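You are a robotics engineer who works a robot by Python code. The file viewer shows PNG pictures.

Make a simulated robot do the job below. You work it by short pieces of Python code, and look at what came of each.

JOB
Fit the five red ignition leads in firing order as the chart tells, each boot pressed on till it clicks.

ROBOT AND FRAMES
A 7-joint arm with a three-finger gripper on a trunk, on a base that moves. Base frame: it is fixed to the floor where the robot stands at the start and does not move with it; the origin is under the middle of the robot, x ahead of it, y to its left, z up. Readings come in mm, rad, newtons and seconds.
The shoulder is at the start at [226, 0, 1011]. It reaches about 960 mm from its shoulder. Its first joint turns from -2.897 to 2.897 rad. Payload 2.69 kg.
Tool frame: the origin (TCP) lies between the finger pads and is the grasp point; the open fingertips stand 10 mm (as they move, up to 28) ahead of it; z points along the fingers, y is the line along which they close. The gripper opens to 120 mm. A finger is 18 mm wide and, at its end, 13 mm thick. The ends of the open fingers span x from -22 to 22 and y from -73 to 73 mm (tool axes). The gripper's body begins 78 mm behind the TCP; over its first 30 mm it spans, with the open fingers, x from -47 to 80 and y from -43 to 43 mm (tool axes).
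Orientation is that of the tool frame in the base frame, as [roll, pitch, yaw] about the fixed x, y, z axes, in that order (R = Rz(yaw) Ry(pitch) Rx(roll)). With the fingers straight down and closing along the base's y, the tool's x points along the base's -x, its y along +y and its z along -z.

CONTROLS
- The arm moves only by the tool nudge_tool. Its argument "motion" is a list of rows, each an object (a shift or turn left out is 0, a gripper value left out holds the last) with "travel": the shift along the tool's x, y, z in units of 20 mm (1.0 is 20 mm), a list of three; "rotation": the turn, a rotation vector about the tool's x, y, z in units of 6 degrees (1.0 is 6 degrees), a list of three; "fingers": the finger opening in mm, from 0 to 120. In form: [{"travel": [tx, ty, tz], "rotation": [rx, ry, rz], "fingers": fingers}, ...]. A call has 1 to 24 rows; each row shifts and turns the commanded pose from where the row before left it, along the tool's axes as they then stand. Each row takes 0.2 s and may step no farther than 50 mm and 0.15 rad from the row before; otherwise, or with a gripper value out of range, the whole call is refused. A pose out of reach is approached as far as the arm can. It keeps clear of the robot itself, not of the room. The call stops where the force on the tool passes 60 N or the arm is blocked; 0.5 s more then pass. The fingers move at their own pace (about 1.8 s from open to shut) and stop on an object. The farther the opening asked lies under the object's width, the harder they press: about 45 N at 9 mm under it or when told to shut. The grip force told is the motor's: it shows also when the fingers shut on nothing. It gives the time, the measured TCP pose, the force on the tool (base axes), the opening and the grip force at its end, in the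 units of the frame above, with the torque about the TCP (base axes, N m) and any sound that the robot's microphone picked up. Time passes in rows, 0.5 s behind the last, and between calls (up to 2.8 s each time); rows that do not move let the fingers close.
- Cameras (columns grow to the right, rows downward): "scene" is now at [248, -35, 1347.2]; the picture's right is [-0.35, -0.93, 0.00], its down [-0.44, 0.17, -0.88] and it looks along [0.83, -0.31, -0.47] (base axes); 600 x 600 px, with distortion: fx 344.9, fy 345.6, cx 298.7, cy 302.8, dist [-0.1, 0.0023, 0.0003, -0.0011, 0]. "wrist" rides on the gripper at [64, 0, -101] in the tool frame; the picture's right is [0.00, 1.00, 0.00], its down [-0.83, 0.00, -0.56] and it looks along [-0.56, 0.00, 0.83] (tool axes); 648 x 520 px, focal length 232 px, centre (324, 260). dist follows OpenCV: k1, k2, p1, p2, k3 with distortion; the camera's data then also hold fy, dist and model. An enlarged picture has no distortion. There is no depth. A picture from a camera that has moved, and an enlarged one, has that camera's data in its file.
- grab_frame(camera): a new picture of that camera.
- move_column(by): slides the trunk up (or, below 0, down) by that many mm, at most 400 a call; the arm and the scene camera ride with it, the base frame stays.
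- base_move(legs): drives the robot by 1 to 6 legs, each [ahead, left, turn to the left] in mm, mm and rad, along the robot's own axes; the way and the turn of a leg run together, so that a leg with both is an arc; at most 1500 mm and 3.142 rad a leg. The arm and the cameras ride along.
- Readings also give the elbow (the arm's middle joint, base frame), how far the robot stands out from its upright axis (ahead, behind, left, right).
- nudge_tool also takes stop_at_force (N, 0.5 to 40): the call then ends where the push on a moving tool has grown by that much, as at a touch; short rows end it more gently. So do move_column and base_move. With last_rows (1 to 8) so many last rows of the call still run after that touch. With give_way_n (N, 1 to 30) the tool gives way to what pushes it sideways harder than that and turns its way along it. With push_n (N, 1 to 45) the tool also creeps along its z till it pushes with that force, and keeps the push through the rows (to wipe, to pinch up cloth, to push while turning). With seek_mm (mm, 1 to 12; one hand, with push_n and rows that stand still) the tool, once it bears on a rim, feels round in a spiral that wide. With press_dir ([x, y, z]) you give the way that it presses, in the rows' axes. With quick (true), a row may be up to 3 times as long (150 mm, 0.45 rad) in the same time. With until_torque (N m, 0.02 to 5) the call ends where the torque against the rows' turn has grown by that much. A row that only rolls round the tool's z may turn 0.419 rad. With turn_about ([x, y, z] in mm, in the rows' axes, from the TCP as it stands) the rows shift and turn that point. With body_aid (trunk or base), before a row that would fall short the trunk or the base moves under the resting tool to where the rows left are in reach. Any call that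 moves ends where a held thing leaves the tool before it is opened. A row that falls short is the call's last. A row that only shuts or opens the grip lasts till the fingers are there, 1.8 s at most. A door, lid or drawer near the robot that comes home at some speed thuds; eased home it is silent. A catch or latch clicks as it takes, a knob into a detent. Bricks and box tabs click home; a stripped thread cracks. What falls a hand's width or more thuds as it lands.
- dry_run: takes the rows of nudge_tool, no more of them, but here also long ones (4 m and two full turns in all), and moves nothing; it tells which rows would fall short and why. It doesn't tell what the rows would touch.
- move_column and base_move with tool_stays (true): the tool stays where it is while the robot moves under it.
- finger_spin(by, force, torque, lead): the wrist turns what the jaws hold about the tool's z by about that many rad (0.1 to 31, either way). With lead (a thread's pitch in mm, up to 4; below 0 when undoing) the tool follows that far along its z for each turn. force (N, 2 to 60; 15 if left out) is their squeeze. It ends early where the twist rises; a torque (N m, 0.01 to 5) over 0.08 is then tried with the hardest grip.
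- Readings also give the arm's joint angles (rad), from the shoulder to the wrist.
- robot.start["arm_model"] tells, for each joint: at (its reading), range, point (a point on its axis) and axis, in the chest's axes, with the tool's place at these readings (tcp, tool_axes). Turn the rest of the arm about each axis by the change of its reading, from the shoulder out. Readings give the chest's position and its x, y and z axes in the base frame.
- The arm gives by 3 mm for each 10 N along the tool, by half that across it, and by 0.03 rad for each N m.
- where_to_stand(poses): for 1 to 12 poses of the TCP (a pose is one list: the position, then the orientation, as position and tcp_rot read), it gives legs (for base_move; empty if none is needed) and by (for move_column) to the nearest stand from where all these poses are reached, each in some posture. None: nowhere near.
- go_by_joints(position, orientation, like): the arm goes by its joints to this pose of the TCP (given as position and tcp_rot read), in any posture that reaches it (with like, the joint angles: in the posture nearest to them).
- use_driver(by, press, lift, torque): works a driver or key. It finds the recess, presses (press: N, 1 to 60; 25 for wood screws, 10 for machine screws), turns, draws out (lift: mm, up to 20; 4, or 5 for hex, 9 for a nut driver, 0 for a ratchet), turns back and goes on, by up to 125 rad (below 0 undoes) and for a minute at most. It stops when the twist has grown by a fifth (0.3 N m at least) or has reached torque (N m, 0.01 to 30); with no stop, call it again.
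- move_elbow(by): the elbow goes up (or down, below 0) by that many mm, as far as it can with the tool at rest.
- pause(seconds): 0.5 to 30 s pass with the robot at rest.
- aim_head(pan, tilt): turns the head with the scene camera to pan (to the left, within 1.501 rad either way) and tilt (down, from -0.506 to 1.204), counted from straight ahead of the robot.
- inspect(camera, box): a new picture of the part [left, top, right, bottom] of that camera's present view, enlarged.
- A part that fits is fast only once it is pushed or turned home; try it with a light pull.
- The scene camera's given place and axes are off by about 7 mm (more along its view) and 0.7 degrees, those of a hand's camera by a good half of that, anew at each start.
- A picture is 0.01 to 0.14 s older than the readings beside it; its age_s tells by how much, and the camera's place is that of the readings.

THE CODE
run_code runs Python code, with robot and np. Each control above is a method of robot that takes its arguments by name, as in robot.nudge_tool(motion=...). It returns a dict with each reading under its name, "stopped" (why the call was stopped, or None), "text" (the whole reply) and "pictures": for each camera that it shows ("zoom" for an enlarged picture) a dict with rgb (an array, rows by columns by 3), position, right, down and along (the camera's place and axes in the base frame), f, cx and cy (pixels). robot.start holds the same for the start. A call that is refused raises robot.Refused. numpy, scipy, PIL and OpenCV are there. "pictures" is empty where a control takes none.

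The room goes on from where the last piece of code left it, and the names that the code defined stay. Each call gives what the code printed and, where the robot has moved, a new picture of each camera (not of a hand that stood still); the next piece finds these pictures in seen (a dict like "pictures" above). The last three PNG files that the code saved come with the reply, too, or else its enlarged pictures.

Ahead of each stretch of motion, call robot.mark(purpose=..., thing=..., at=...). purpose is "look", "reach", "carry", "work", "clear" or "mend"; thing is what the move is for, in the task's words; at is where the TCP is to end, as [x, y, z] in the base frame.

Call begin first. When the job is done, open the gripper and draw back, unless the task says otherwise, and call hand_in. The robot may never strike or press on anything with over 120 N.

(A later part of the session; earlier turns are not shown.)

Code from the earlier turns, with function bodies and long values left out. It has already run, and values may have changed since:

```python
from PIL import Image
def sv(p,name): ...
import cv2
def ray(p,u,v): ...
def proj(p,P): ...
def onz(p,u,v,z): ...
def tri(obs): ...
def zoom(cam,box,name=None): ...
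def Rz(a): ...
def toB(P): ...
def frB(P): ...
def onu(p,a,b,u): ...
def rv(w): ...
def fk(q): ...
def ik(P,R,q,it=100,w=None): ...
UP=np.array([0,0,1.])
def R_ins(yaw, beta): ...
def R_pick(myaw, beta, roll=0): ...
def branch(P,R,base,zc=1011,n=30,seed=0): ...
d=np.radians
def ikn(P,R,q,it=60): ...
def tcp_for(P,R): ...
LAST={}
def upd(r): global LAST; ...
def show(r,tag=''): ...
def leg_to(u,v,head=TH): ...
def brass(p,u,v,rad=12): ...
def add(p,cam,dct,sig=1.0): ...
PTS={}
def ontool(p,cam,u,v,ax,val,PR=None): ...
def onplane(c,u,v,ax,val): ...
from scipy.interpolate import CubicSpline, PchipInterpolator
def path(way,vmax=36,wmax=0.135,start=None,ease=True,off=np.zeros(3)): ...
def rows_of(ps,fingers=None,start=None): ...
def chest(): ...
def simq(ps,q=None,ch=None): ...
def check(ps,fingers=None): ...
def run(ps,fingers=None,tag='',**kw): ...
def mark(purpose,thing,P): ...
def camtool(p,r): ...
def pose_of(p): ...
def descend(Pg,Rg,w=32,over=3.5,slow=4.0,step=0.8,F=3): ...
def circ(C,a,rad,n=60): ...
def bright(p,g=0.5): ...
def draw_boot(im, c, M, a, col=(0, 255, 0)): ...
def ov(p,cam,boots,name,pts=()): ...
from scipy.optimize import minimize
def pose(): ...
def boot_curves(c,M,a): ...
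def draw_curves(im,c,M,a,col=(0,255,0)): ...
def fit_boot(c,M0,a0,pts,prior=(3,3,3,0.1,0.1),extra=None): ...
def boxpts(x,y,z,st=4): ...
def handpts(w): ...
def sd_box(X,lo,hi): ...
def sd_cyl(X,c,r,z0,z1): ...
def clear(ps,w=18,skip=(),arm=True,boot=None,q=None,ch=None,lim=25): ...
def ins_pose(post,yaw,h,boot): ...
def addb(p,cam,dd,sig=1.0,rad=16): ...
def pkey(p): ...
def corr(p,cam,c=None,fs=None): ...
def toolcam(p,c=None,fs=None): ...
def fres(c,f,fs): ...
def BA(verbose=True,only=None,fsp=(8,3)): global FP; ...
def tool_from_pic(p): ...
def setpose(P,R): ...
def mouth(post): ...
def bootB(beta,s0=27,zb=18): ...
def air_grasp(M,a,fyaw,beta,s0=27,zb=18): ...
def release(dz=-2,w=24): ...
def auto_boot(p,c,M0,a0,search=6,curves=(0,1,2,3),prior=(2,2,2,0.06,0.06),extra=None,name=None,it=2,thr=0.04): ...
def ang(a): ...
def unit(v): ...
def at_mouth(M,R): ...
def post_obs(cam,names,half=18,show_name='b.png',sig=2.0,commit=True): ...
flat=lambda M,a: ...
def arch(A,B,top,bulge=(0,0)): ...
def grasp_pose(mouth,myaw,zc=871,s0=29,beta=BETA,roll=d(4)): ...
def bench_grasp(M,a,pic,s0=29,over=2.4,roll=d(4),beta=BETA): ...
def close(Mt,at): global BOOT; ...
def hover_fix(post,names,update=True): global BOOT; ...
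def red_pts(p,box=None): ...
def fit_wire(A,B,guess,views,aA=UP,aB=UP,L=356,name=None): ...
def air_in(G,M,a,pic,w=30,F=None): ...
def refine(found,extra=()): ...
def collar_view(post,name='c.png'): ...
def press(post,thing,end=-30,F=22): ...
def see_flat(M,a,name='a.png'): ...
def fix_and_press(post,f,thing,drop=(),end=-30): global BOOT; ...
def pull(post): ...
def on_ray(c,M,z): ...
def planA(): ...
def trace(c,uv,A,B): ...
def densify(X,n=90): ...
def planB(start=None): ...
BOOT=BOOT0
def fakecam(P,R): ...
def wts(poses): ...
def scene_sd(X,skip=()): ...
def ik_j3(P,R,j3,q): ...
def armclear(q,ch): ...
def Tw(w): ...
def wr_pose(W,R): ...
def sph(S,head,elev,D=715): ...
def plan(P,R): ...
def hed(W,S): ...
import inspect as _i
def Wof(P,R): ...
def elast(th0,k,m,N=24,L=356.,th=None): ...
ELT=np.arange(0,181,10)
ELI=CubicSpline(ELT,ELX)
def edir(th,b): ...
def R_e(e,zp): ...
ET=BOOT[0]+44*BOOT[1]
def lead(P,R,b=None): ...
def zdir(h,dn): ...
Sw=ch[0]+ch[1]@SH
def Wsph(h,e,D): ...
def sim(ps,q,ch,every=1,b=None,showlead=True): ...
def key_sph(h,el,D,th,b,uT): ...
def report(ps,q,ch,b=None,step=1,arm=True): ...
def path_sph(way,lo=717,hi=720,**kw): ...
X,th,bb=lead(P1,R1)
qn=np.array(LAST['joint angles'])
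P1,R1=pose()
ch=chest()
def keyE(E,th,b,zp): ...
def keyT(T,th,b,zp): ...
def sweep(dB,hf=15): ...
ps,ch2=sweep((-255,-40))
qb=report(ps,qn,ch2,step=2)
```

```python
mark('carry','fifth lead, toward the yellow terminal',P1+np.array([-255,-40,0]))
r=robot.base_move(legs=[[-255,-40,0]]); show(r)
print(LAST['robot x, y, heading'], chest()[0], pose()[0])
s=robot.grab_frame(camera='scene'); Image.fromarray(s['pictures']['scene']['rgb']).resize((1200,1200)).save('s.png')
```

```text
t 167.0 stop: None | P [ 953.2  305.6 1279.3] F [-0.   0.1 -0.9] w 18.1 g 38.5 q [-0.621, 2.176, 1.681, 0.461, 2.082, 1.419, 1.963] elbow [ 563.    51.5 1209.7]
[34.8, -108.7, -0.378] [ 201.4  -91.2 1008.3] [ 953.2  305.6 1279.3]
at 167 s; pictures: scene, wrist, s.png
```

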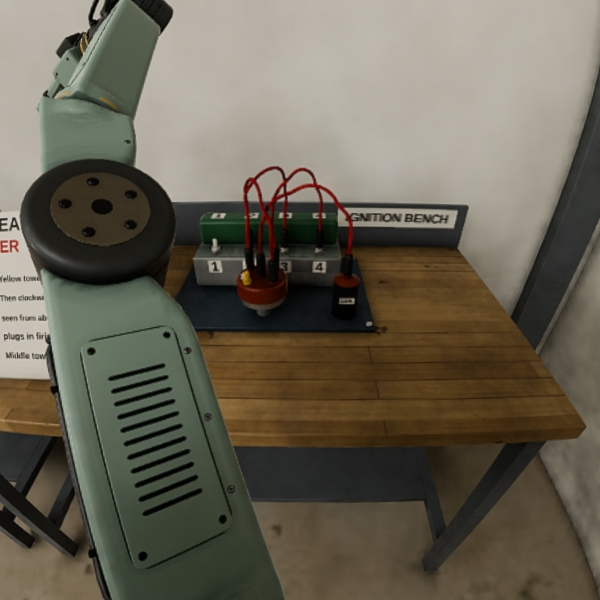

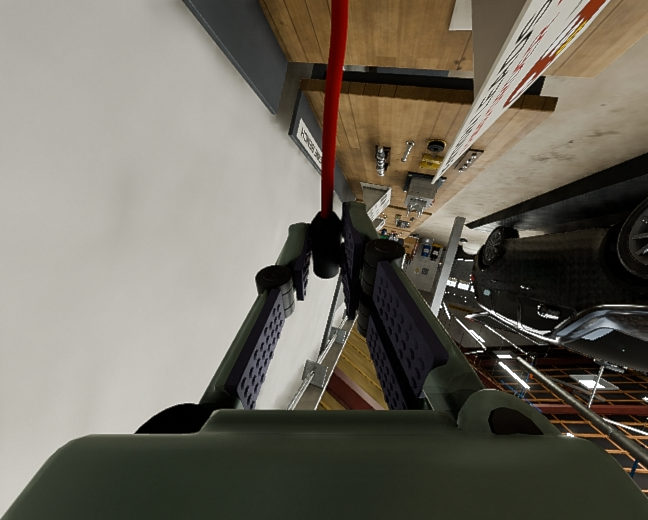

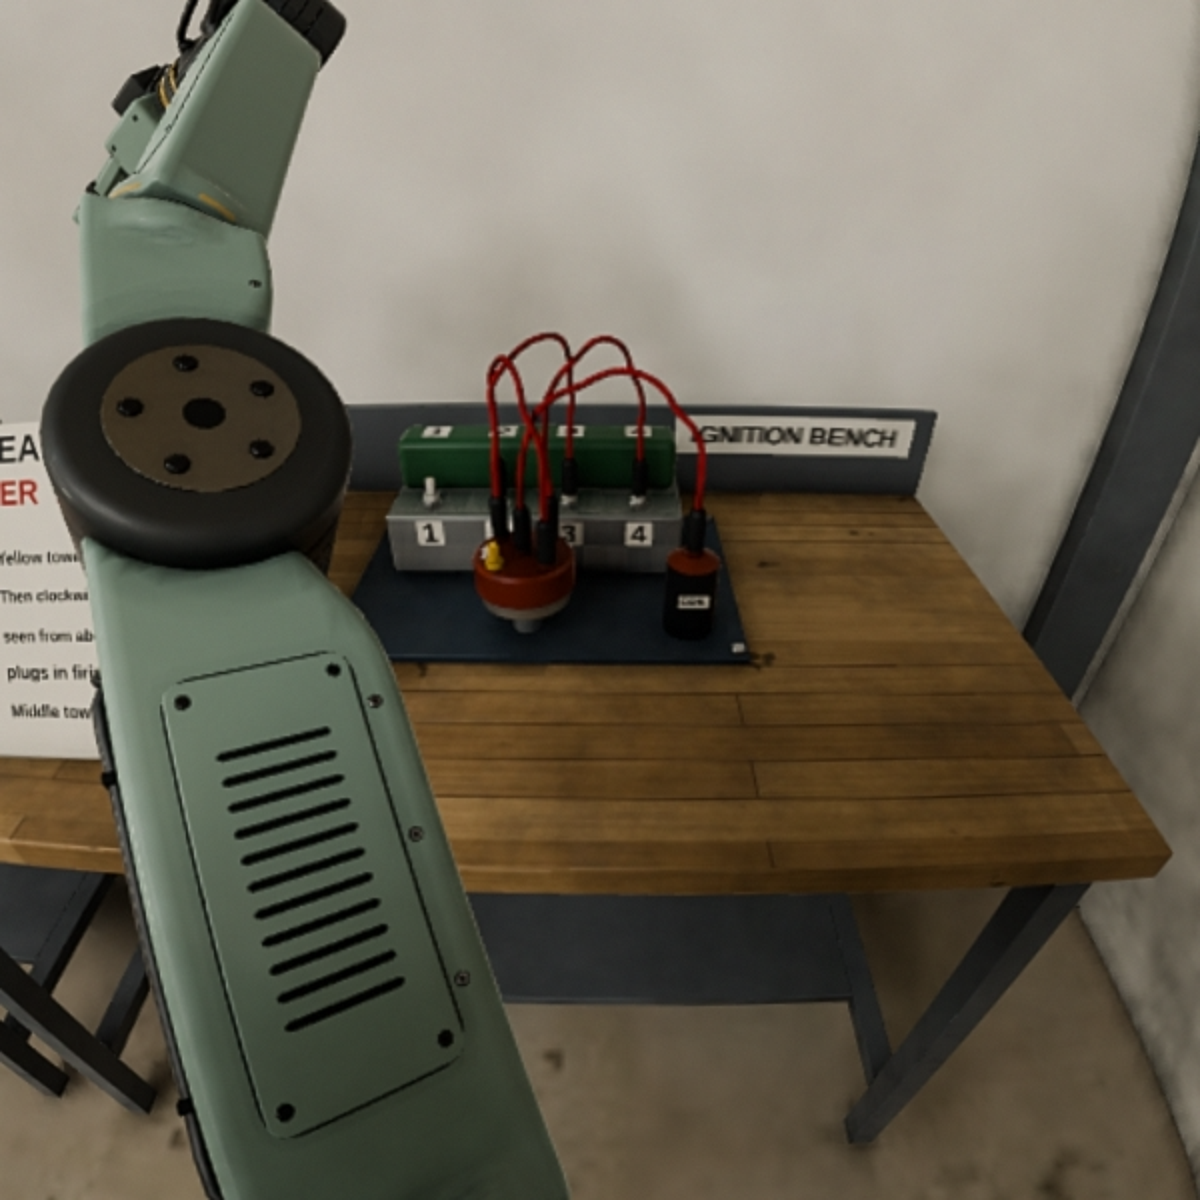

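```python
qn=np.array(LAST['joint angles']); P1,R1=pose(); ch=chest(); hf=0
way=[keyT((968,182,902),76,-70,zdir(45,45)),keyT((982,170,960),110,-40,zdir(30,45)),keyT((985,162,990),134,0,zdir(18,42)),keyT((950,150,990),140,37,zdir(12,35))]
ps=path(way,vmax=32,wmax=0.12)
qb=report(ps,qn,ch,step=2)
clear(ps,18,boot=BOOT,lim=60)
dr=robot.dry_run(motion=rows_of(ps))['text']; print(len(ps),dr[:500])
if 'every row is in reach' in dr and len(ps)<=24:
    mark('carry','fifth lead, to the yellow terminal',ps[-1][0])
    r=run(ps)
    s=robot.grab_frame(camera='scene'); cs=corr(s['pictures']['scene'],'s')
    X,th,bb=lead(*pose()); print(X[-1],th,bb)
```

```text
0 False P [ 949.  306. 1279.] D 717 q [-0.63, 2.16, 1.62, 0.46, 2.1, 1.44, 1.93] el [ 564.   57. 1208.] th 46 b -87 tail [964. 230. 872.] [(26, 'chart'), (94, 'block')] {}
2 False P [ 934.  308. 1279.] D 717 q [-0.69, 2.16, 1.46, 0.46, 2.08, 1.49, 1.8] el [ 553.   69. 1213.] th 57 b -78 tail [967. 211. 881.] [(33, 'chart'), (78, 'block')] {}
4 False P [ 916.  308. 1279.] D 712 q [-0.8, 2.16, 1.32, 0.56, 2.03, 1.54, 1.63] el [ 531.   95. 1217.] th 69 b -72 tail [969. 191. 894.] [(47, 'chart'), (65, 'block')] {}
6 True P [ 895.  308. 1279.] D 704 q [-0.91, 2.16, 1.23, 0.66, 1.96, 1.59, 1.41] el [ 509.  118. 1218.] th 81 b -65 tail [971. 179. 909.] [(47, 'chart'), (57, 'block')] {}
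8 True P [ 869.  303. 1281.] D 694 q [-1.0, 2.15, 1.16, 0.77, 1.92, 1.66, 1.15] el [ 488.  136. 1219.] th 91 b -57 tail [975. 172. 926.] [(48, 'chart'), (52, 'block')] {}
10 True P [ 842.  294. 1283.] D 680 q [-1.09, 2.14, 1.08, 0.89, 1.88, 1.72, 0.88] el [ 465.  154. 1217.] th 102 b -48 tail [978. 169. 945.] [(48, 'block'), (50, 'chart')] {}
12 True P [ 817.  282. 1284.] D 666 q [-1.17, 2.12, 0.99, 0.99, 1.84, 1.78, 0.61] el [ 446.  169. 1214.] th 112 b -38 tail [983. 170. 963.] [(47, 'block'), (53, 'chart')] {}
14 True P [ 789.  250. 1281.] D 647 q [-1.23, 2.09, 0.89, 1.12, 1.77, 1.87, 0.31] el [ 429.  182. 1208.] th 121 b -27 tail [984. 164. 976.] [(51, 'block'), (58, 'chart')] {}
16 True P [ 764.  202. 1275.] D 619 q [-1.27, 2.05, 0.79, 1.28, 1.68, 1.94, -0.04] el [ 418.  194. 1197.] th 129 b -14 tail [983. 158. 985.] [(56, 'block'), (65, 'chart')] {}
18 True P [ 756.  148. 1269.] D 593 q [-1.26, 2.01, 0.72, 1.41, 1.61, 1.97, -0.4] el [ 422.  199. 1187.] th 135 b 2 tail [986. 162. 991.] [(59, 'block'), (70, 'chart')] {}
20 True P [ 756.   85. 1263.] D 561 q [-1.22, 1.97, 0.67, 1.56, 1.57, 1.94, -0.76] el [ 433.  201. 1175.] th 139 b 19 tail [978. 161. 994.] [(66, 'block'), (76, 'chart')] {}
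22 True P [ 757.   28. 1258.] D 533 q [-1.18, 1.96, 0.65, 1.68, 1.56, 1.89, -1.05] el [ 446.  197. 1171.] th 140 b 34 tail [956. 153. 991.] [(81, 'chart'), (82, 'block')] {}
23 True P [ 758.   15. 1257.] D 527 q [-1.16, 1.96, 0.65, 1.71, 1.56, 1.88, -1.11] el [ 450.  196. 1170.] th 140 b 37 tail [950. 150. 990.] [(84, 'chart'), (86, 'block')] {}
clear: []
  ik ok False min margin [1.59, 0.0, 0.94, 0.41, 0.77, 0.04, 1.07] end [-1.16, 1.96, 0.65, 1.71, 1.56, 1.88, -1.11] elbow [ 450.  196. 1170.]
24 every row is in reach
 t 175.5 stop: None | P [ 759.3   14.5 1256.1] F [-0.1  0.1 -0.6] w 18.6 g 38.8 q [-1.23, 2.014, 0.698, 1.695, 1.482, 1.791, -1.101] elbow [ 428.6  196.5 1183.9]
    joints allow a turn about the tool's z of: [4.014, -1.745]
   err [ 1.4 -0.6 -0.4] [-0.1  0.1 -0.2]
[951.7 148.7 989.2] 139.81871338765592 36.830276991312715
at 176 s; pictures: scene, wrist
```

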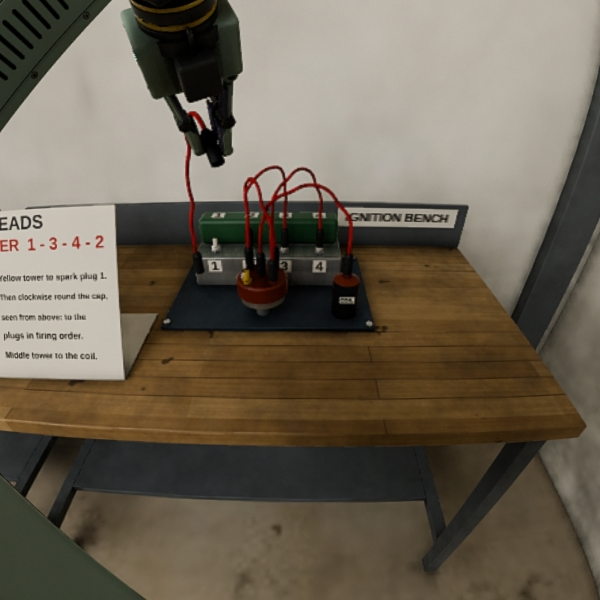

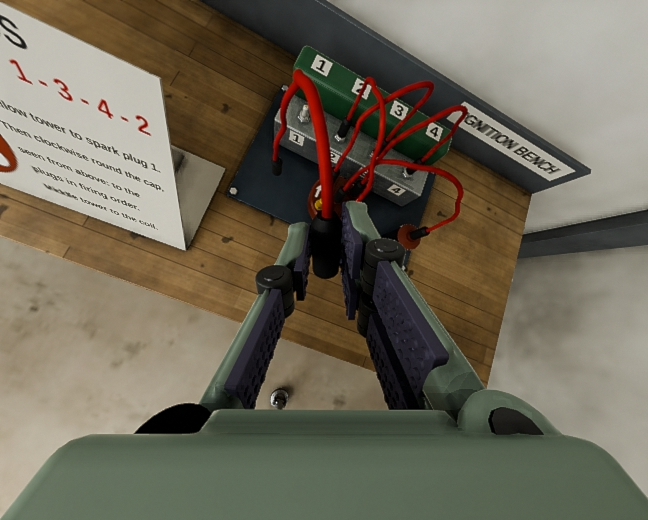

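```python
pw=seen['wrist']; psn=seen['scene']
cw=corr(pw,'w'); cs=corr(psn,'s')
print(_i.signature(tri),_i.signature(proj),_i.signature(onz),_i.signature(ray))
z1_=zoom('wrist',(250,372,310,420),'z1.png')
z2_=zoom('scene',(170,225,240,295),'z2.png')
pz=zoom('wrist',(260,170,400,282))
res=auto_boot(pz,toolcam(pz),BOOT[0],BOOT[1],search=6,name='b.png')
np.set_printoptions(precision=2,suppress=True); print(res,BOOT)
print(proj(cw,X[-1]),proj(cs,X[-1]))
print('floor thing',onz(cw,279,398,0))
```

```text
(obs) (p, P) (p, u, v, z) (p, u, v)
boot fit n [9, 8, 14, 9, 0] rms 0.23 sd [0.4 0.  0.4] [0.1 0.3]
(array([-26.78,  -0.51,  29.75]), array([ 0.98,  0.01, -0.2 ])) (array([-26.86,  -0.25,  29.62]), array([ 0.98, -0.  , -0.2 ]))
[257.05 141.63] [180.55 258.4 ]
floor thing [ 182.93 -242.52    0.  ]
at 177 s; pictures: z1.png, z2.png, b.png
```

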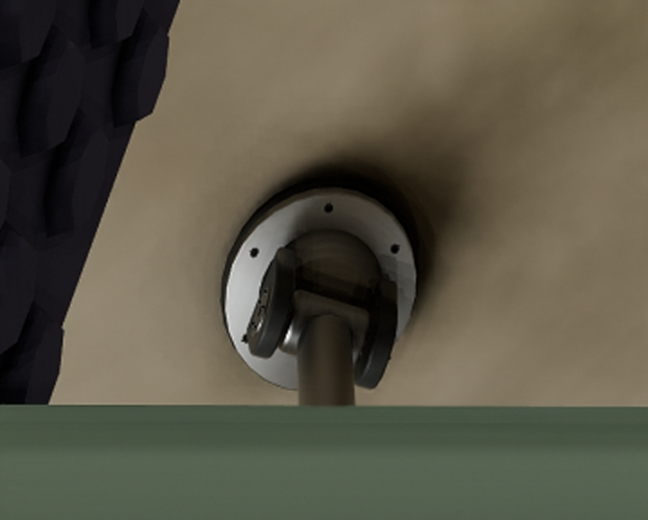

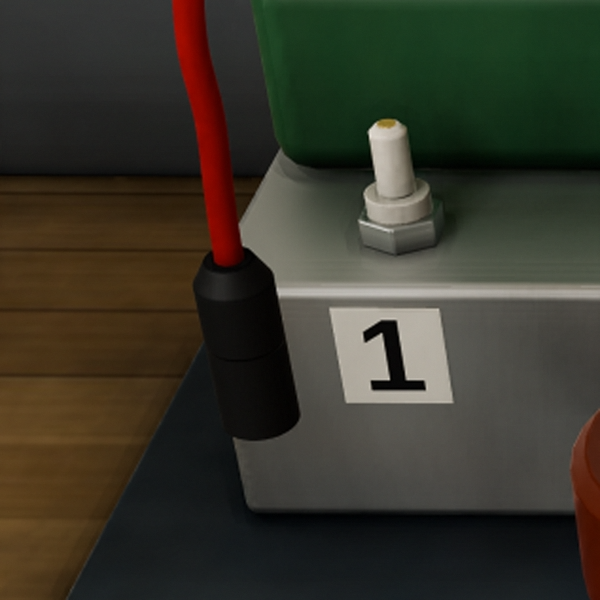

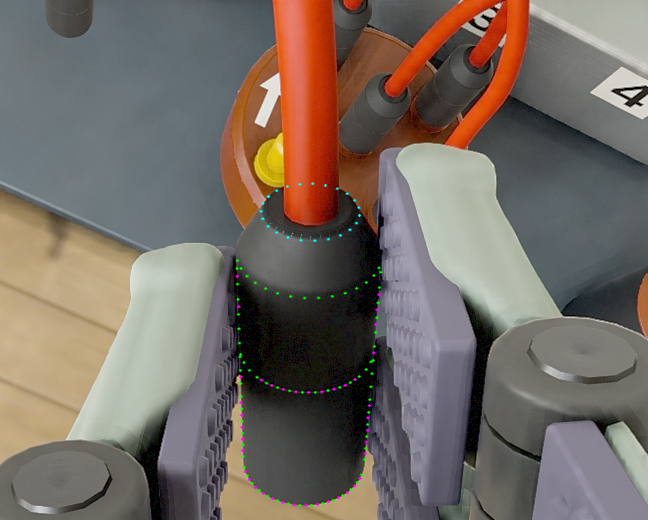

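```python
np.set_printoptions(precision=1,suppress=True,linewidth=160)
T=tri([(cw,260+69/648*140,170+20/520*112),(cs,170+265/600*70,225+420/600*70)]); print(T)
T=T[0] if isinstance(T,tuple) else T
P1,R1=pose(); E=P1+R1@ET; print('E',E,'rel',T-E,'r',np.hypot(*(T-E)[:2]),'b',np.degrees(np.arctan2((T-E)[1],(T-E)[0])))
for m_,k_ in [(0.7,9),(0.7,13),(0.7,18),(1.5,9)]:
    print(m_,k_,elast(d(140),k_,m_)[-1],elast(d(180),k_,m_)[-1])
print(proj(cs,PTS['p1']),(170+388/600*70,225+122/600*70))
```

```text
(array([920.5, 103.2, 971.2]), [0.5, 0.5])
E [ 783.7   22.9 1250.7] rel [ 136.8   80.3 -279.5] r 158.57569820428625 b 30.41633513600994
0.7 9 [ 210.  -261.2] [ 231.3 -181.7]
0.7 13 [ 169.  -289.7] [ 185.6 -228.6]
0.7 18 [ 139.4 -308.7] [ 152.3 -258.7]
1.5 9 [ 156.5 -295.2] [ 169.8 -238.6]
[214.6 238.3] (215.26666666666665, 239.23333333333335)
at 177 s; pictures: none, as the robot has not moved
```

```python
def elast_pin(th0,k,m,rz,N=24,L=356.):
    l=L/N
    def pts(th):
        X=np.vstack([[0,0],np.cumsum(np.c_[np.sin(th),-np.cos(th)]*l,0)])
        return np.vstack([X,X[-1]+44*np.array([np.sin(th[-1]),-np.cos(th[-1])])])
    def En(th):
        X=pts(th); dth=np.diff(np.r_[th0,th]); dth[0]*=np.sqrt(2)
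        return 0.5*(dth**2).sum()*N + k*((X[:-2,1]+X[1:-1,1]).sum()/2/N + m*(X[-1,1]+X[-2,1])/2)/L + 0.5*(((X[-1]-rz)/2)**2).sum()
    o=minimize(En,th0*np.linspace(1,0,N),method='BFGS'); X=pts(o.x); return X,(np.array(rz)-X[-1])
for r_ in (150,175,200,225,250):
    for Ez in (1047,1010.6):
        X,F=elast_pin(np.pi,13,0.7,[r_,863-Ez]); print(r_,Ez,'lean %.0f'%np.degrees(np.arctan2(X[-1,0]-X[-2,0],X[-2,1]-X[-1,1])),'apex %.0f'%(X[:,1].max()+Ez),'Fh/Fv %.2f'%(F[0]/F[1]),'Fv %.3f'%F[1], 'rmax %.0f'%X[:,0].max())
ELX=np.array([elast(d(t_),14,0.7) for t_ in ELT]); ELI=CubicSpline(ELT,ELX)
print([(int(t_),int(X[-1,0]),int(X[-1,1])) for t_,X in zip(ELT,ELX)][12:])
```

```text
150 1047 lean -11 apex 1109 Fh/Fv -0.42 Fv 0.119 rmax 166
150 1010.6 lean -16 apex 1087 Fh/Fv -0.40 Fv 0.158 rmax 173
175 1047 lean -2 apex 1108 Fh/Fv -0.41 Fv 0.108 rmax 177
175 1010.6 lean -6 apex 1087 Fh/Fv -0.42 Fv 0.147 rmax 183
200 1047 lean 7 apex 1105 Fh/Fv -0.37 Fv 0.091 rmax 200
200 1010.6 lean 3 apex 1084 Fh/Fv -0.43 Fv 0.135 rmax 200
225 1047 lean 17 apex 1102 Fh/Fv -0.23 Fv 0.067 rmax 225
225 1010.6 lean 13 apex 1080 Fh/Fv -0.41 Fv 0.119 rmax 225
250 1047 lean 27 apex 1096 Fh/Fv 0.70 Fv 0.029 rmax 250
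250 1010.6 lean 23 apex 1075 Fh/Fv -0.32 Fv 0.097 rmax 250
[(120, 147, -320), (130, 155, -307), (140, 161, -294), (150, 167, -280), (160, 171, -266), (170, 175, -251), (180, 177, -236)]
at 177 s; pictures: none, as the robot has not moved
```

```python
qn=np.array(LAST['joint angles']); ch=chest()
way=[keyE((822,-12,1246),140,76,zdir(14,28)),keyE((862,-6,1222),144,115,zdir(20,18)),keyE((884,28,1178),152,144,zdir(24,12)),keyE((889,32,1136),168,146,zdir(16,12))]
ps=path(way,vmax=30,wmax=0.115)
qb=report(ps,qn,ch,step=1)
clear(ps,18,boot=BOOT,lim=40)
print(len(ps),robot.dry_run(motion=rows_of(ps))['text'][:500])
p2_=path([keyE((892,25,1095),179,146,zdir(8,12)),ins_pose('FL',d(2),15,BOOT)],start=ps[-1],vmax=24)
qc=report(p2_,qb,ch)
clear(p2_,18,boot=BOOT,q=qb,lim=40)
pall=[ps[len(ps)//3],ps[2*len(ps)//3],ps[-1],p2_[len(p2_)//2],p2_[-1],ins_pose('FL',d(2),-30,BOOT)]
print(robot.dry_run(motion=rows_of(pall))['text'][:800])
```

```text
0 True P [ 765.    6. 1256.] D 522 q [-1.23, 2.01, 0.7, 1.72, 1.51, 1.76, -1.17] el [ 429.  195. 1185.] th 141 b 42 tail [909. 124. 958.] [(84, 'cap'), (98, 'FL')] {}
1 True P [ 775.   -8. 1254.] D 509 q [-1.22, 2.01, 0.72, 1.78, 1.56, 1.7, -1.31] el [ 432.  195. 1185.] th 142 b 52 tail [898. 131. 959.] [(93, 'cap'), (93, 'chart')] {}
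2 True P [ 785.  -20. 1251.] D 496 q [-1.21, 2.01, 0.74, 1.83, 1.63, 1.65, -1.44] el [ 434.  194. 1183.] th 141 b 62 tail [883. 137. 957.] [(86, 'chart'), (103, 'cap')] {}
3 True P [ 796.  -25. 1248.] D 483 q [-1.21, 2.01, 0.77, 1.87, 1.7, 1.61, -1.57] el [ 436.  194. 1181.] th 141 b 72 tail [867. 143. 953.] [(79, 'chart'), (114, 'cap')] {}
4 True P [ 807.  -26. 1244.] D 469 q [-1.21, 2.01, 0.81, 1.93, 1.8, 1.57, -1.68] el [ 436.  194. 1181.] th 142 b 82 tail [852. 150. 952.] [(70, 'chart'), (127, 'cap')] {}
5 True P [ 819.  -26. 1236.] D 453 q [-1.21, 2.02, 0.87, 1.98, 1.93, 1.54, -1.79] el [ 437.  193. 1184.] th 143 b 92 tail [834. 154. 950.] [(64, 'chart'), (136, 'w4')] {}
6 True P [ 832.  -25. 1227.] D 439 q [-1.2, 2.04, 0.95, 2.03, 2.06, 1.53, -1.9] el [ 440.  189. 1187.] th 144 b 103 tail [815. 152. 944.] [(63, 'chart'), (123, 'w4')] {}
7 True P [ 843.  -25. 1216.] D 427 q [-1.18, 2.05, 1.04, 2.07, 2.2, 1.54, -2.03] el [ 447.  184. 1190.] th 144 b 114 tail [795. 144. 934.] [(69, 'chart'), (110, 'w4')] {}
8 True P [ 855.  -17. 1200.] D 417 q [-1.18, 2.07, 1.14, 2.11, 2.33, 1.53, -2.07] el [ 449.  182. 1191.] th 147 b 123 tail [782. 141. 926.] [(72, 'chart'), (93, 'w4')] {}
9 True P [ 865.    0. 1180.] D 407 q [-1.19, 2.07, 1.25, 2.14, 2.47, 1.52, -2.1] el [ 448.  184. 1188.] th 150 b 133 tail [766. 140. 912.] [(73, 'chart'), (77, 'w4')] {}
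10 True P [ 869.   12. 1162.] D 396 q [-1.2, 2.07, 1.34, 2.18, 2.6, 1.52, -2.12] el [ 447.  185. 1187.] th 153 b 144 tail [748. 128. 899.] [(68, 'w4'), (87, 'chart')] {}
11 True P [ 869.   17. 1147.] D 385 q [-1.26, 2.06, 1.36, 2.21, 2.62, 1.41, -2.06] el [ 429.  196. 1184.] th 157 b 143 tail [749. 134. 892.] [(60, 'w4'), (80, 'chart')] {}
12 True P [ 869.   21. 1135.] D 378 q [-1.32, 2.06, 1.37, 2.24, 2.63, 1.31, -1.99] el [ 413.  204. 1183.] th 162 b 143 tail [749. 136. 886.] [(55, 'w4'), (78, 'chart')] {}
13 True P [ 869.   22. 1126.] D 373 q [-1.36, 2.06, 1.38, 2.25, 2.63, 1.22, -1.92] el [ 400.  208. 1183.] th 166 b 145 tail [747. 134. 883.] [(52, 'w4'), (75, 'w3')] {}
14 True P [ 869.   23. 1122.] D 372 q [-1.38, 2.07, 1.38, 2.26, 2.63, 1.18, -1.89] el [ 394.  209. 1184.] th 168 b 146 tail [744. 130. 882.] [(50, 'w4'), (72, 'w3')] {}
clear: [(24.0, 'fing', 'w4', 12), (34.2, 'boot', 'w4', 11), (37.6, 'fing', 'w3', 14)]
  ik ok True min margin [1.48, 0.09, 1.19, 0.31, 0.23, 0.25, 0.88] end [-1.38, 2.07, 1.38, 2.26, 2.63, 1.18, -1.89] elbow [ 394.  209. 1184.]
15 every row is in reach
0 True P [ 869.   23. 1113.] D 370 q [-1.41, 2.06, 1.38, 2.26, 2.62, 1.11, -1.85] el [ 386.  212. 1183.] th 171 b 145 tail [747. 132. 876.] [(47, 'w4'), (66, 'w3')] {}
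1 True P [ 869.   22. 1096.] D 369 q [-1.45, 2.07, 1.4, 2.27, 2.6, 0.98, -1.76] el [ 372.  215. 1184.] th 175 b 143 tail [751. 134. 866.] [(44, 'w4'), (57, 'w3')] {}
2 True P [ 869.   21. 1077.] D 368 q [-1.48, 2.07, 1.43, 2.27, 2.6, 0.88, -1.7] el [ 364.  218. 1182.] th 179 b 144 tail [750. 129. 851.] [(43, 'w4'), (48, 'w3')] {}
3 True P [ 874.   17. 1057.] D 368 q [-1.47, 2.02, 1.48, 2.27, 2.66, 0.85, -1.69] el [ 370.  225. 1167.] th 180 b 142 tail [757. 127. 832.] [(36, 'w3'), (40, 'w4')] {}
4 True P [ 880.   12. 1042.] D 370 q [-1.45, 1.99, 1.51, 2.26, 2.71, 0.82, -1.69] el [ 377.  229. 1156.] th 180 b 141 tail [765. 124. 818.] [(27, 'w3'), (37, 'w4')] {}
code104:13: RuntimeWarning: invalid value encountered in arccos
  E=P+R@ET; e=R@BOOT[1]; th=np.degrees(np.arccos(-e[2])); b=np.degrees(np.arctan2(e[1],e[0])) if b is None else b
Traceback (most recent call last):
  File "code115", line 8, in <module>
    qc=report(p2_,qb,ch)
  File "code105", line 13, in report
    ml=sorted([(int(v.min()-5),k) for k,v in sdl.items() if k not in('bench','plate','bolt')])[:2]
                    ~~~~~^^
ValueError: zero-size array to reduction operation minimum which has no identity
at 177 s; pictures: scene, wrist
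```

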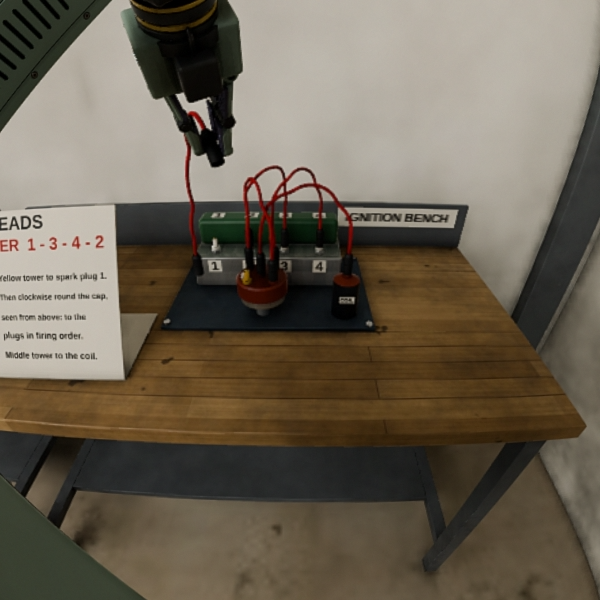

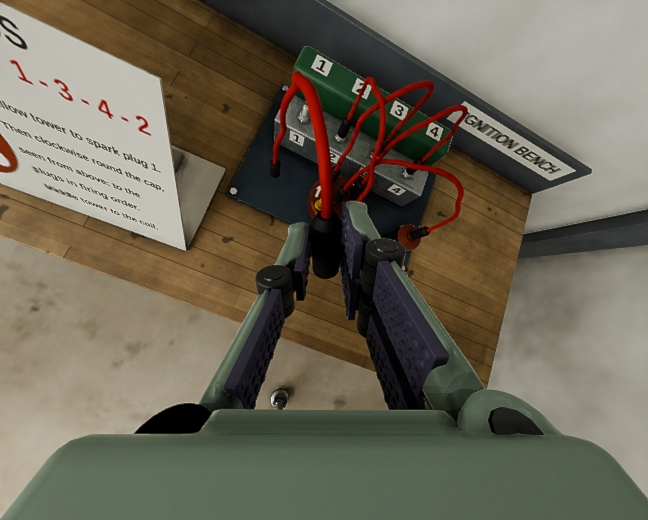

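```python
way=[keyE((822,-12,1246),140,76,zdir(14,28)),keyE((860,-6,1224),143,115,zdir(20,18)),keyE((882,24,1184),149,142,zdir(24,12)),keyE((888,33,1156),158,146,zdir(21,12))]
ps=path(way,vmax=28,wmax=0.11)
clear(ps,18,boot=BOOT,lim=40)
dr=robot.dry_run(motion=rows_of(ps))['text']; print(len(ps),dr[:300])
if 'every row is in reach' in dr:
    mark('carry','fifth lead, to the yellow terminal',ps[-1][0])
    r=run(ps)
    X,th,bb=lead(*pose()); print(X[-1],th,bb)
    s=robot.grab_frame(camera='scene'); cs=corr(s['pictures']['scene'],'s'); print(proj(cs,X[-1]))
    Image.fromarray(s['pictures']['scene']['rgb']).resize((1200,1200)).save('s.png')
```

```text
clear: [(22.4, 'fing', 'w4', 13), (32.9, 'boot', 'w4', 12)]
  ik ok True min margin [1.6, 0.09, 1.18, 0.35, 0.21, 0.25, 0.84] end [-1.27, 2.07, 1.39, 2.22, 2.65, 1.4, -2.07] elbow [ 428.  195. 1186.]
14 every row is in reach
 t 180.6 stop: None | P [ 867.6   17.7 1142.4] F [ 0.2 -0.6  0.2] w 18.0 g 38.5 q [-1.229, 1.922, 1.323, 2.231, 2.709, 1.487, -1.936] elbow [ 448.6  211.7 1139. ]
    joints allow a turn about the tool's z of: [0.349, -1.396]
   err [-3.8 -1.4  1.5] [-0.1 -0.1  0.3]
[742.2 127.1 888.1] 157.82424411581064 146.10078860242092
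[171.4 371.5]
at 181 s; pictures: scene, wrist, s.png
```

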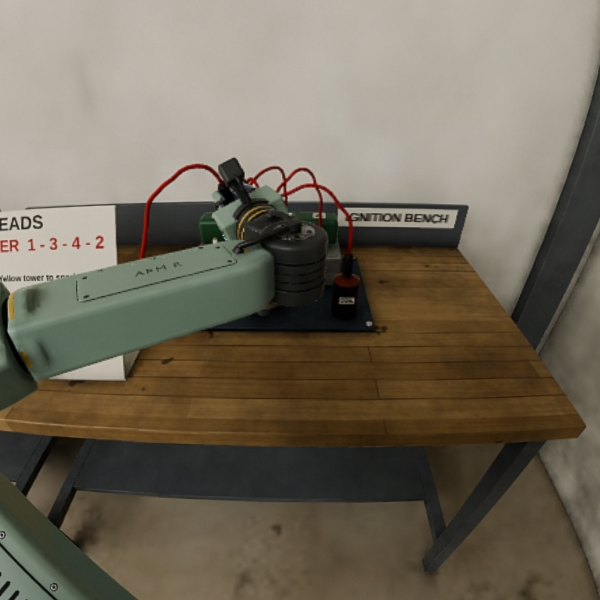

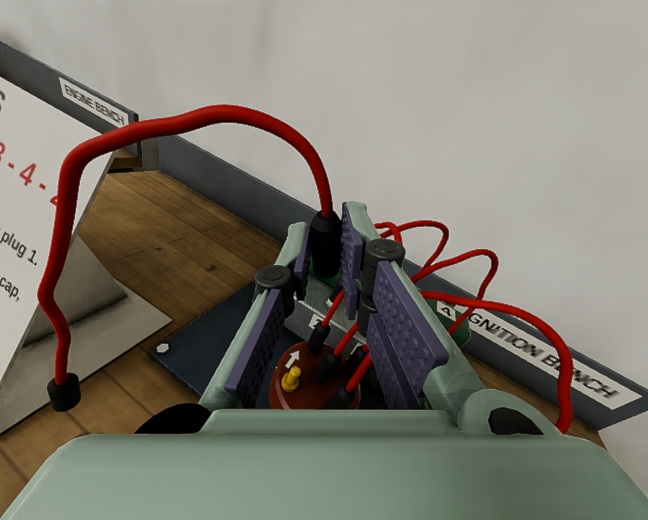

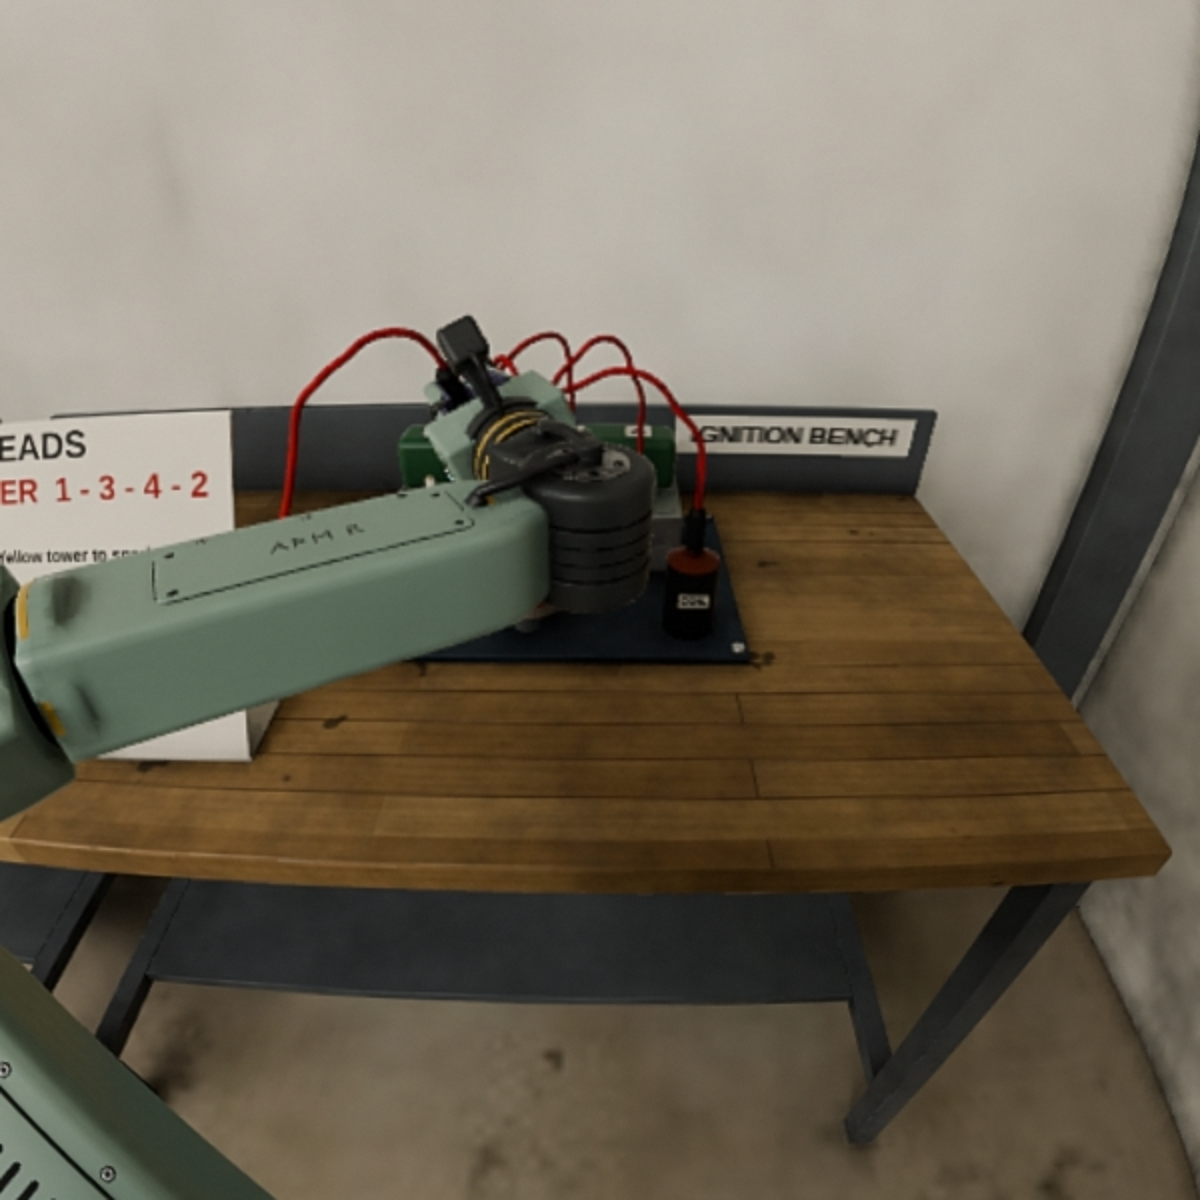

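```python
w=robot.grab_frame(camera='wrist')['pictures']['wrist']; s=robot.grab_frame(camera='scene')['pictures']['scene']
cw=corr(w,'w'); cs=corr(s,'s')
Image.fromarray(w['rgb']).save('w.png')
z1_=zoom('wrist',(20,345,145,445),'z1.png')
Image.fromarray(s['rgb']).save('s.png')
for z_ in (863,880,900,920): print(z_,onz(cw,65,402,z_))
```

```text
863 [800.  205.5 863. ]
880 [798.4 195.2 880. ]
900 [796.6 183.1 900. ]
920 [794.7 170.9 920. ]
at 182 s; pictures: w.png, z1.png, s.png
```

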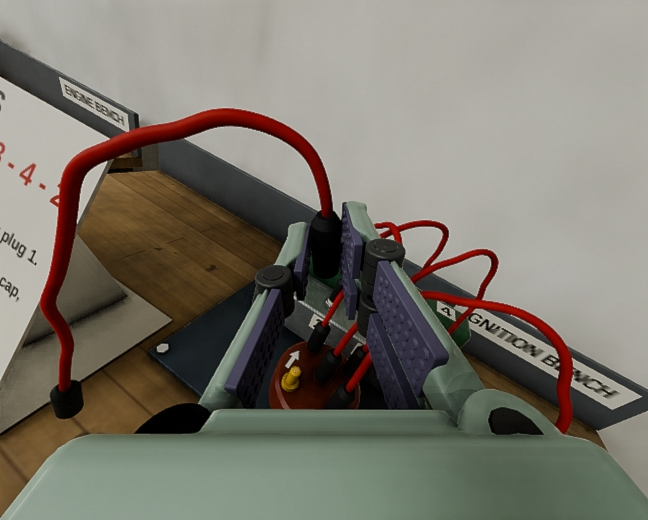

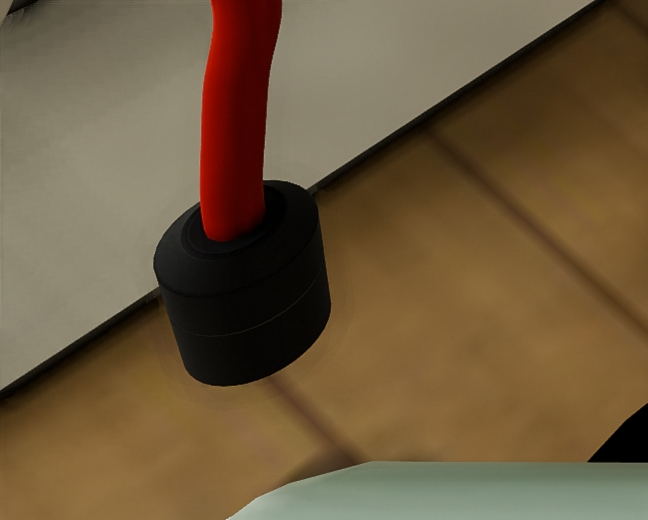

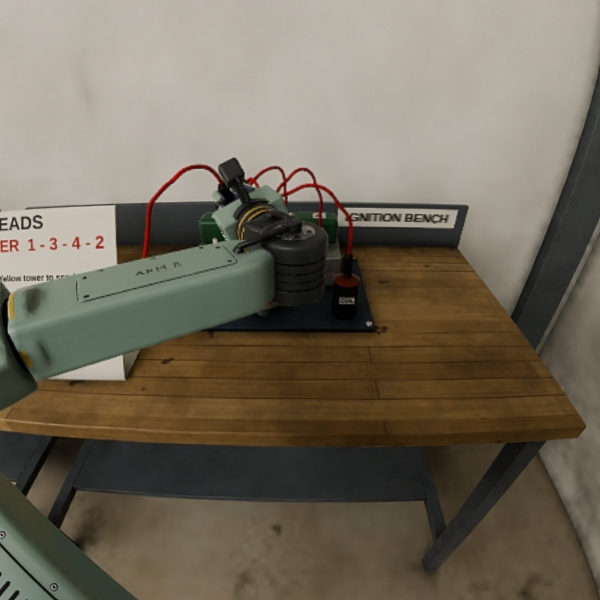

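```python
c=corr(z1_,'w')
M0=onz(cw,68,408,900)
pts=[(0,157,272),(0,166,308),(0,179,352),(1,320,220),(1,325,265),(1,330,305),(2,192,376),(2,225,385),(2,270,373),(2,310,343),(3,185,335),(3,225,336),(3,270,322),(3,305,298),(4,168,291),(4,205,298),(4,250,284),(4,295,255)]
res=fit_boot(c,M0,UP*1.0,pts,prior=(40,40,40,0.4,0.4)); print(res)
T,aT=res[0],res[1]
P1,R1=pose(); E=P1+R1@ET; print('E',E,'rel',T-E,'r',np.hypot(*(T-E)[:2]),'b',np.degrees(np.arctan2((T-E)[1],(T-E)[0])), 'axis',np.round(aT,2).tolist())
```

```text
(array([795.2, 170.9, 906.3]), array([ 0.1, -0.2,  1. ]), array([ 2.1,  0.2, -0.2,  0.9,  0.1, -0.1, -0.7, -0.8, -1.2, -1.9,  3.5,  1.1,  2.1,  3.7,  1.1, -0.1, -3.5, -2.8]), array([0.1, 0.8, 1.5, 0. , 0. ]))
E [ 884.1   31.8 1157.5] rel [ -88.9  139.1 -251.2] r 165.06758067719352 b 122.5710526707002 axis [0.05, -0.15, 0.99]
at 182 s; pictures: none, as the robot has not moved
```

```python
rr=robot.inspect(camera='wrist',box=[20,345,145,445]); z1_=rr['pictures']['zoom']; print(rr.get('time_s'))
Image.fromarray(z1_['rgb']).save('z1.png')
c=corr(z1_,'w')
def darkc(p):
    a=p['rgb'].astype(float); m=(a.max(2)<45); m[:,560:]=0; m[470:]=0
    m=cv2.morphologyEx(m.astype(np.uint8),cv2.MORPH_OPEN,np.ones((15,15)))
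    n,lab,st,ce=cv2.connectedComponentsWithStats(m); i=1+np.argmax(st[1:,4]); return ce[i],st[i]
print(darkc(z1_))
print('before',proj(c,T+20*aT))
```

```text
None
(array([247.1, 289.4]), array([  155,   181,   175,   205, 25204], dtype=int32))
before [248.2 282.5]
at 182 s; pictures: z1.png
```

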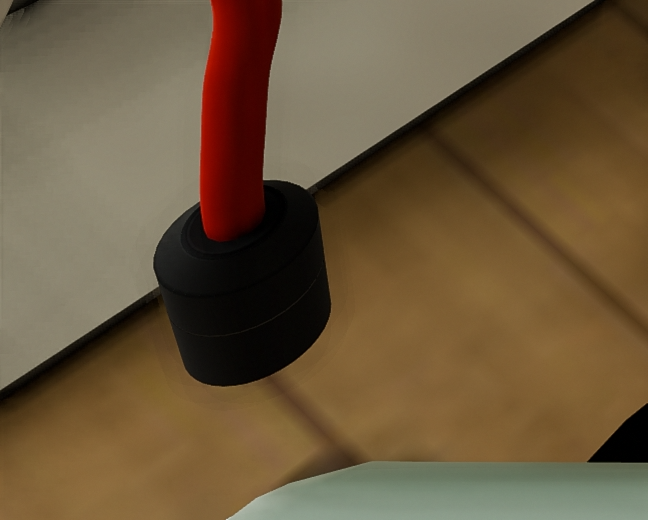

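```python
qn=np.array(LAST['joint angles']); ch=chest(); YAW=d(2)
way=[keyE((873,16,1126),159,146,zdir(21,12)),keyE((872,12,1096),163,146,zdir(18,12)),keyE((886,13,1068),173,146,zdir(9,12)),ins_pose('FL',YAW,16,BOOT)]
ps=path(way,vmax=18,wmax=0.08)
clear(ps,18,boot=BOOT,lim=30)
for (P_,R_),o in zip(ps,simq(ps)): print((P_+R_@BOOT[0]).round(),np.round(o[1],2).tolist())
pall=ps+[ins_pose('FL',YAW,h_,BOOT) for h_ in (0,-15,-32)]
print(len(ps),robot.dry_run(motion=rows_of(pall))['text'][:800])
```

```text
clear: [(8.4, 'fing', 'w3', 10), (16.0, 'boot', 'FL', 10), (17.0, 'boot', 'w3', 10), (17.1, 'fing', 'w4', 10), (17.9, 'fing', 'CT', 10), (18.8, 'boot', 'CT', 10), (18.8, 'fing', 'FR', 10), (22.3, 'fing', 'FL', 10)]
  ik ok True min margin [1.43, 0.22, 1.05, 0.21, 0.06, 0.48, 1.03] end [-1.44, 1.95, 1.51, 2.26, 2.71, 0.82, -1.65] elbow [ 382.  235. 1141.]
[ 894.   17. 1109.] [-1.22, 1.92, 1.33, 2.25, 2.71, 1.5, -1.94]
[ 888.    9. 1095.] [-1.21, 1.91, 1.36, 2.28, 2.73, 1.53, -1.96]
[ 885.    6. 1077.] [-1.22, 1.9, 1.39, 2.31, 2.76, 1.52, -1.97]
[ 883.    5. 1059.] [-1.25, 1.89, 1.43, 2.34, 2.79, 1.47, -1.95]
[ 883.    5. 1046.] [-1.29, 1.89, 1.45, 2.36, 2.81, 1.38, -1.92]
[ 885.    7. 1038.] [-1.33, 1.89, 1.46, 2.36, 2.8, 1.28, -1.87]
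[ 888.    9. 1030.] [-1.37, 1.9, 1.46, 2.35, 2.8, 1.17, -1.82]
[ 891.   10. 1022.] [-1.4, 1.91, 1.48, 2.33, 2.78, 1.06, -1.77]
[ 897.   11. 1014.] [-1.43, 1.92, 1.49, 2.31, 2.76, 0.95, -1.71]
[ 903.   11. 1007.] [-1.43, 1.94, 1.51, 2.27, 2.73, 0.87, -1.67]
[ 906.   11. 1004.] [-1.44, 1.95, 1.51, 2.26, 2.71, 0.82, -1.65]
11 every row is in reach
at 182 s; pictures: scene, wrist
```

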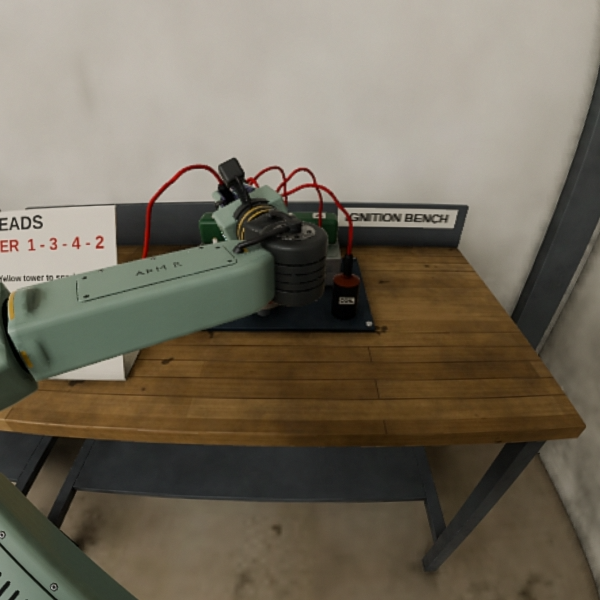

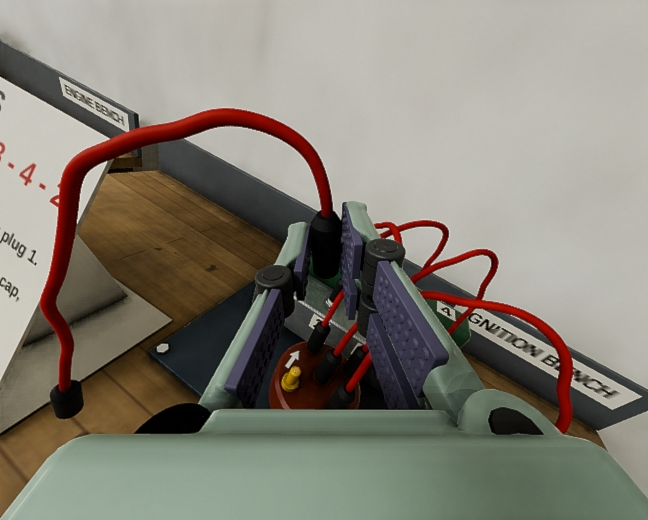

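```python
zA=zoom('wrist',(255,335,355,415)); cA=corr(zA,'w')
im=cv2.resize(zA['rgb'],None,fx=2,fy=2,interpolation=cv2.INTER_CUBIC)
for nm,P_ in [('FL',PTS['FL'])]+[(k,PTS[k]+[0,0,23]) for k in ('RL','CT','FR')]:
    uv=proj(cA,P_); print(nm,uv); cv2.circle(im,(int(uv[0]*2),int(uv[1]*2)),4,(0,255,0),-1)
Image.fromarray(im).save('z1.png')
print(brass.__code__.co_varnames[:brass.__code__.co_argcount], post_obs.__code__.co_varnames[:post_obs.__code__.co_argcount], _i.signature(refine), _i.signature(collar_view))
```

```text
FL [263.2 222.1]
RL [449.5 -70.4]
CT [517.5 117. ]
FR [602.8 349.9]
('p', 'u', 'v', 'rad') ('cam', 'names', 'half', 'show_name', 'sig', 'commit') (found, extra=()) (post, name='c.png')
at 182 s; pictures: z1.png
```

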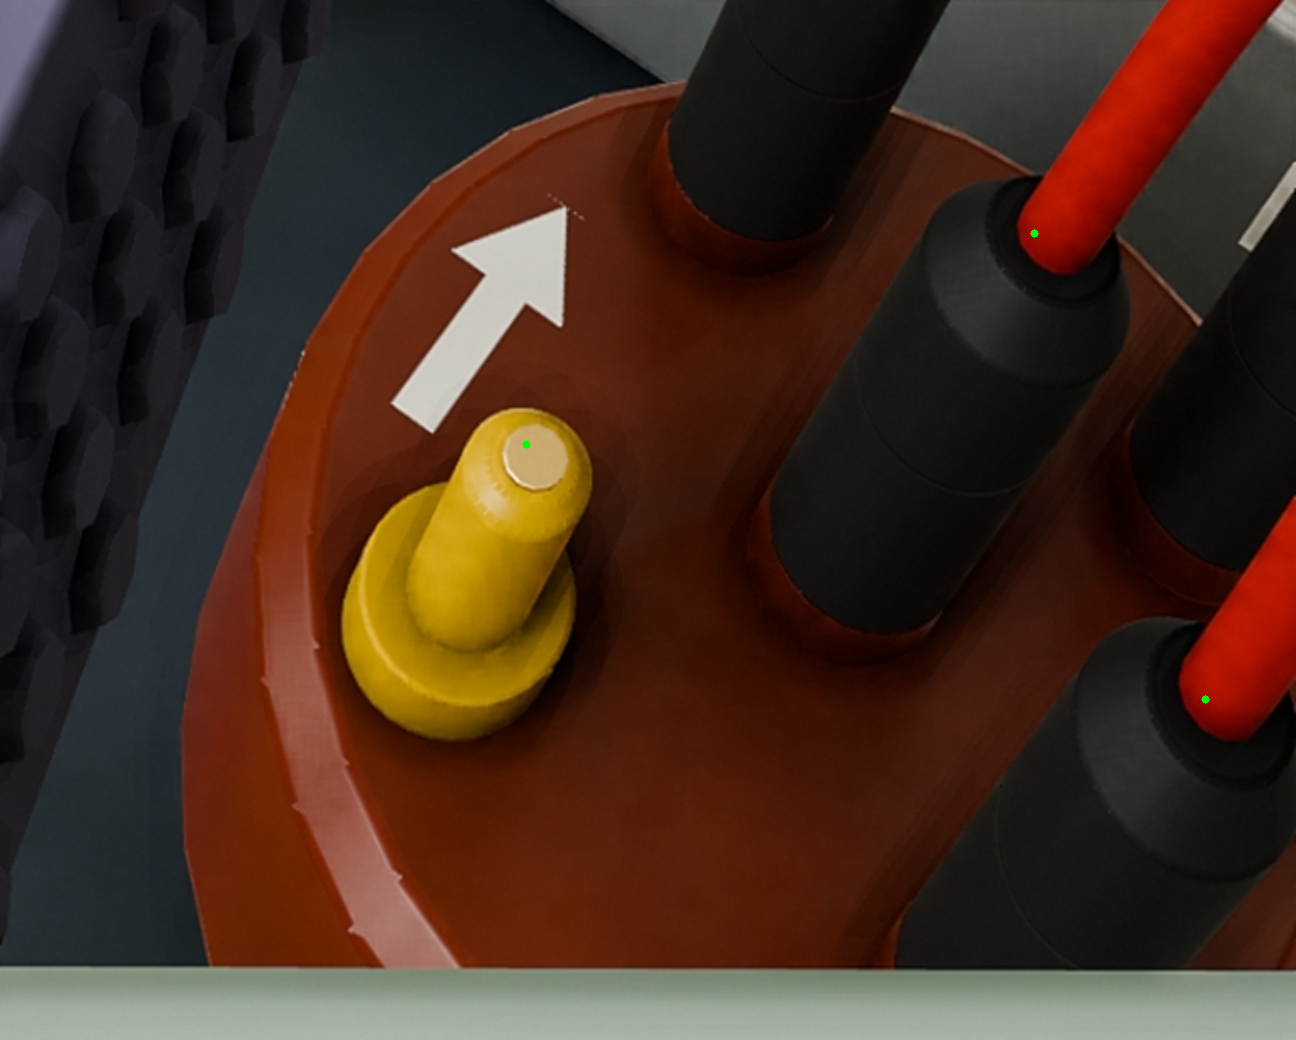

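```python
FLa=onz(cA,267.5,228,PTS['FL'][2]); print('FL from this view',FLa, FLa-PTS['FL'])
mark('carry','fifth lead, to the yellow terminal',ps[-1][0])
r=run(ps)
pz=zoom('wrist',(260,170,400,282))
res=auto_boot(pz,toolcam(pz),BOOT[0],BOOT[1],search=6,name='b.png')
np.set_printoptions(precision=2,suppress=True); print(res,BOOT)
zB=zoom('wrist',(285,245,375,317),'z1.png'); cB=corr(zB,'w'); print(proj(cB,PTS['FL']), mouth('FL'))
```

```text
FL from this view [905.7   9.7 987.6] [-0.4 -1.   0. ]
 t 184.5 stop: None | P [ 883.3   11.6 1034.7] F [ 0.3 -0.8  0.1] w 18.0 g 38.9 q [-1.428, 1.833, 1.464, 2.253, 2.672, 0.862, -1.501] elbow [ 386.4  248.9 1105.3]
    joints allow a turn about the tool's z of: [0.349, -2.967]
   err [ 0.8  2.  -1.1] [ 0.1  0.3 -0.1]
boot fit n [6, 6, 14, 6, 0] rms 0.38 sd [0.4 0.1 0.5] [0.2 0.3]
(array([-25.87,  -0.23,  28.72]), array([ 0.98, -0.01, -0.21])) (array([-26.86,  -0.25,  29.62]), array([ 0.98, -0.  , -0.2 ]))
[318.65 272.53] (array([ 0.6 ,  2.04, 14.76]), array([ 0.28, -0.1 ]))
at 184 s; pictures: scene, wrist, b.png, z1.png
```

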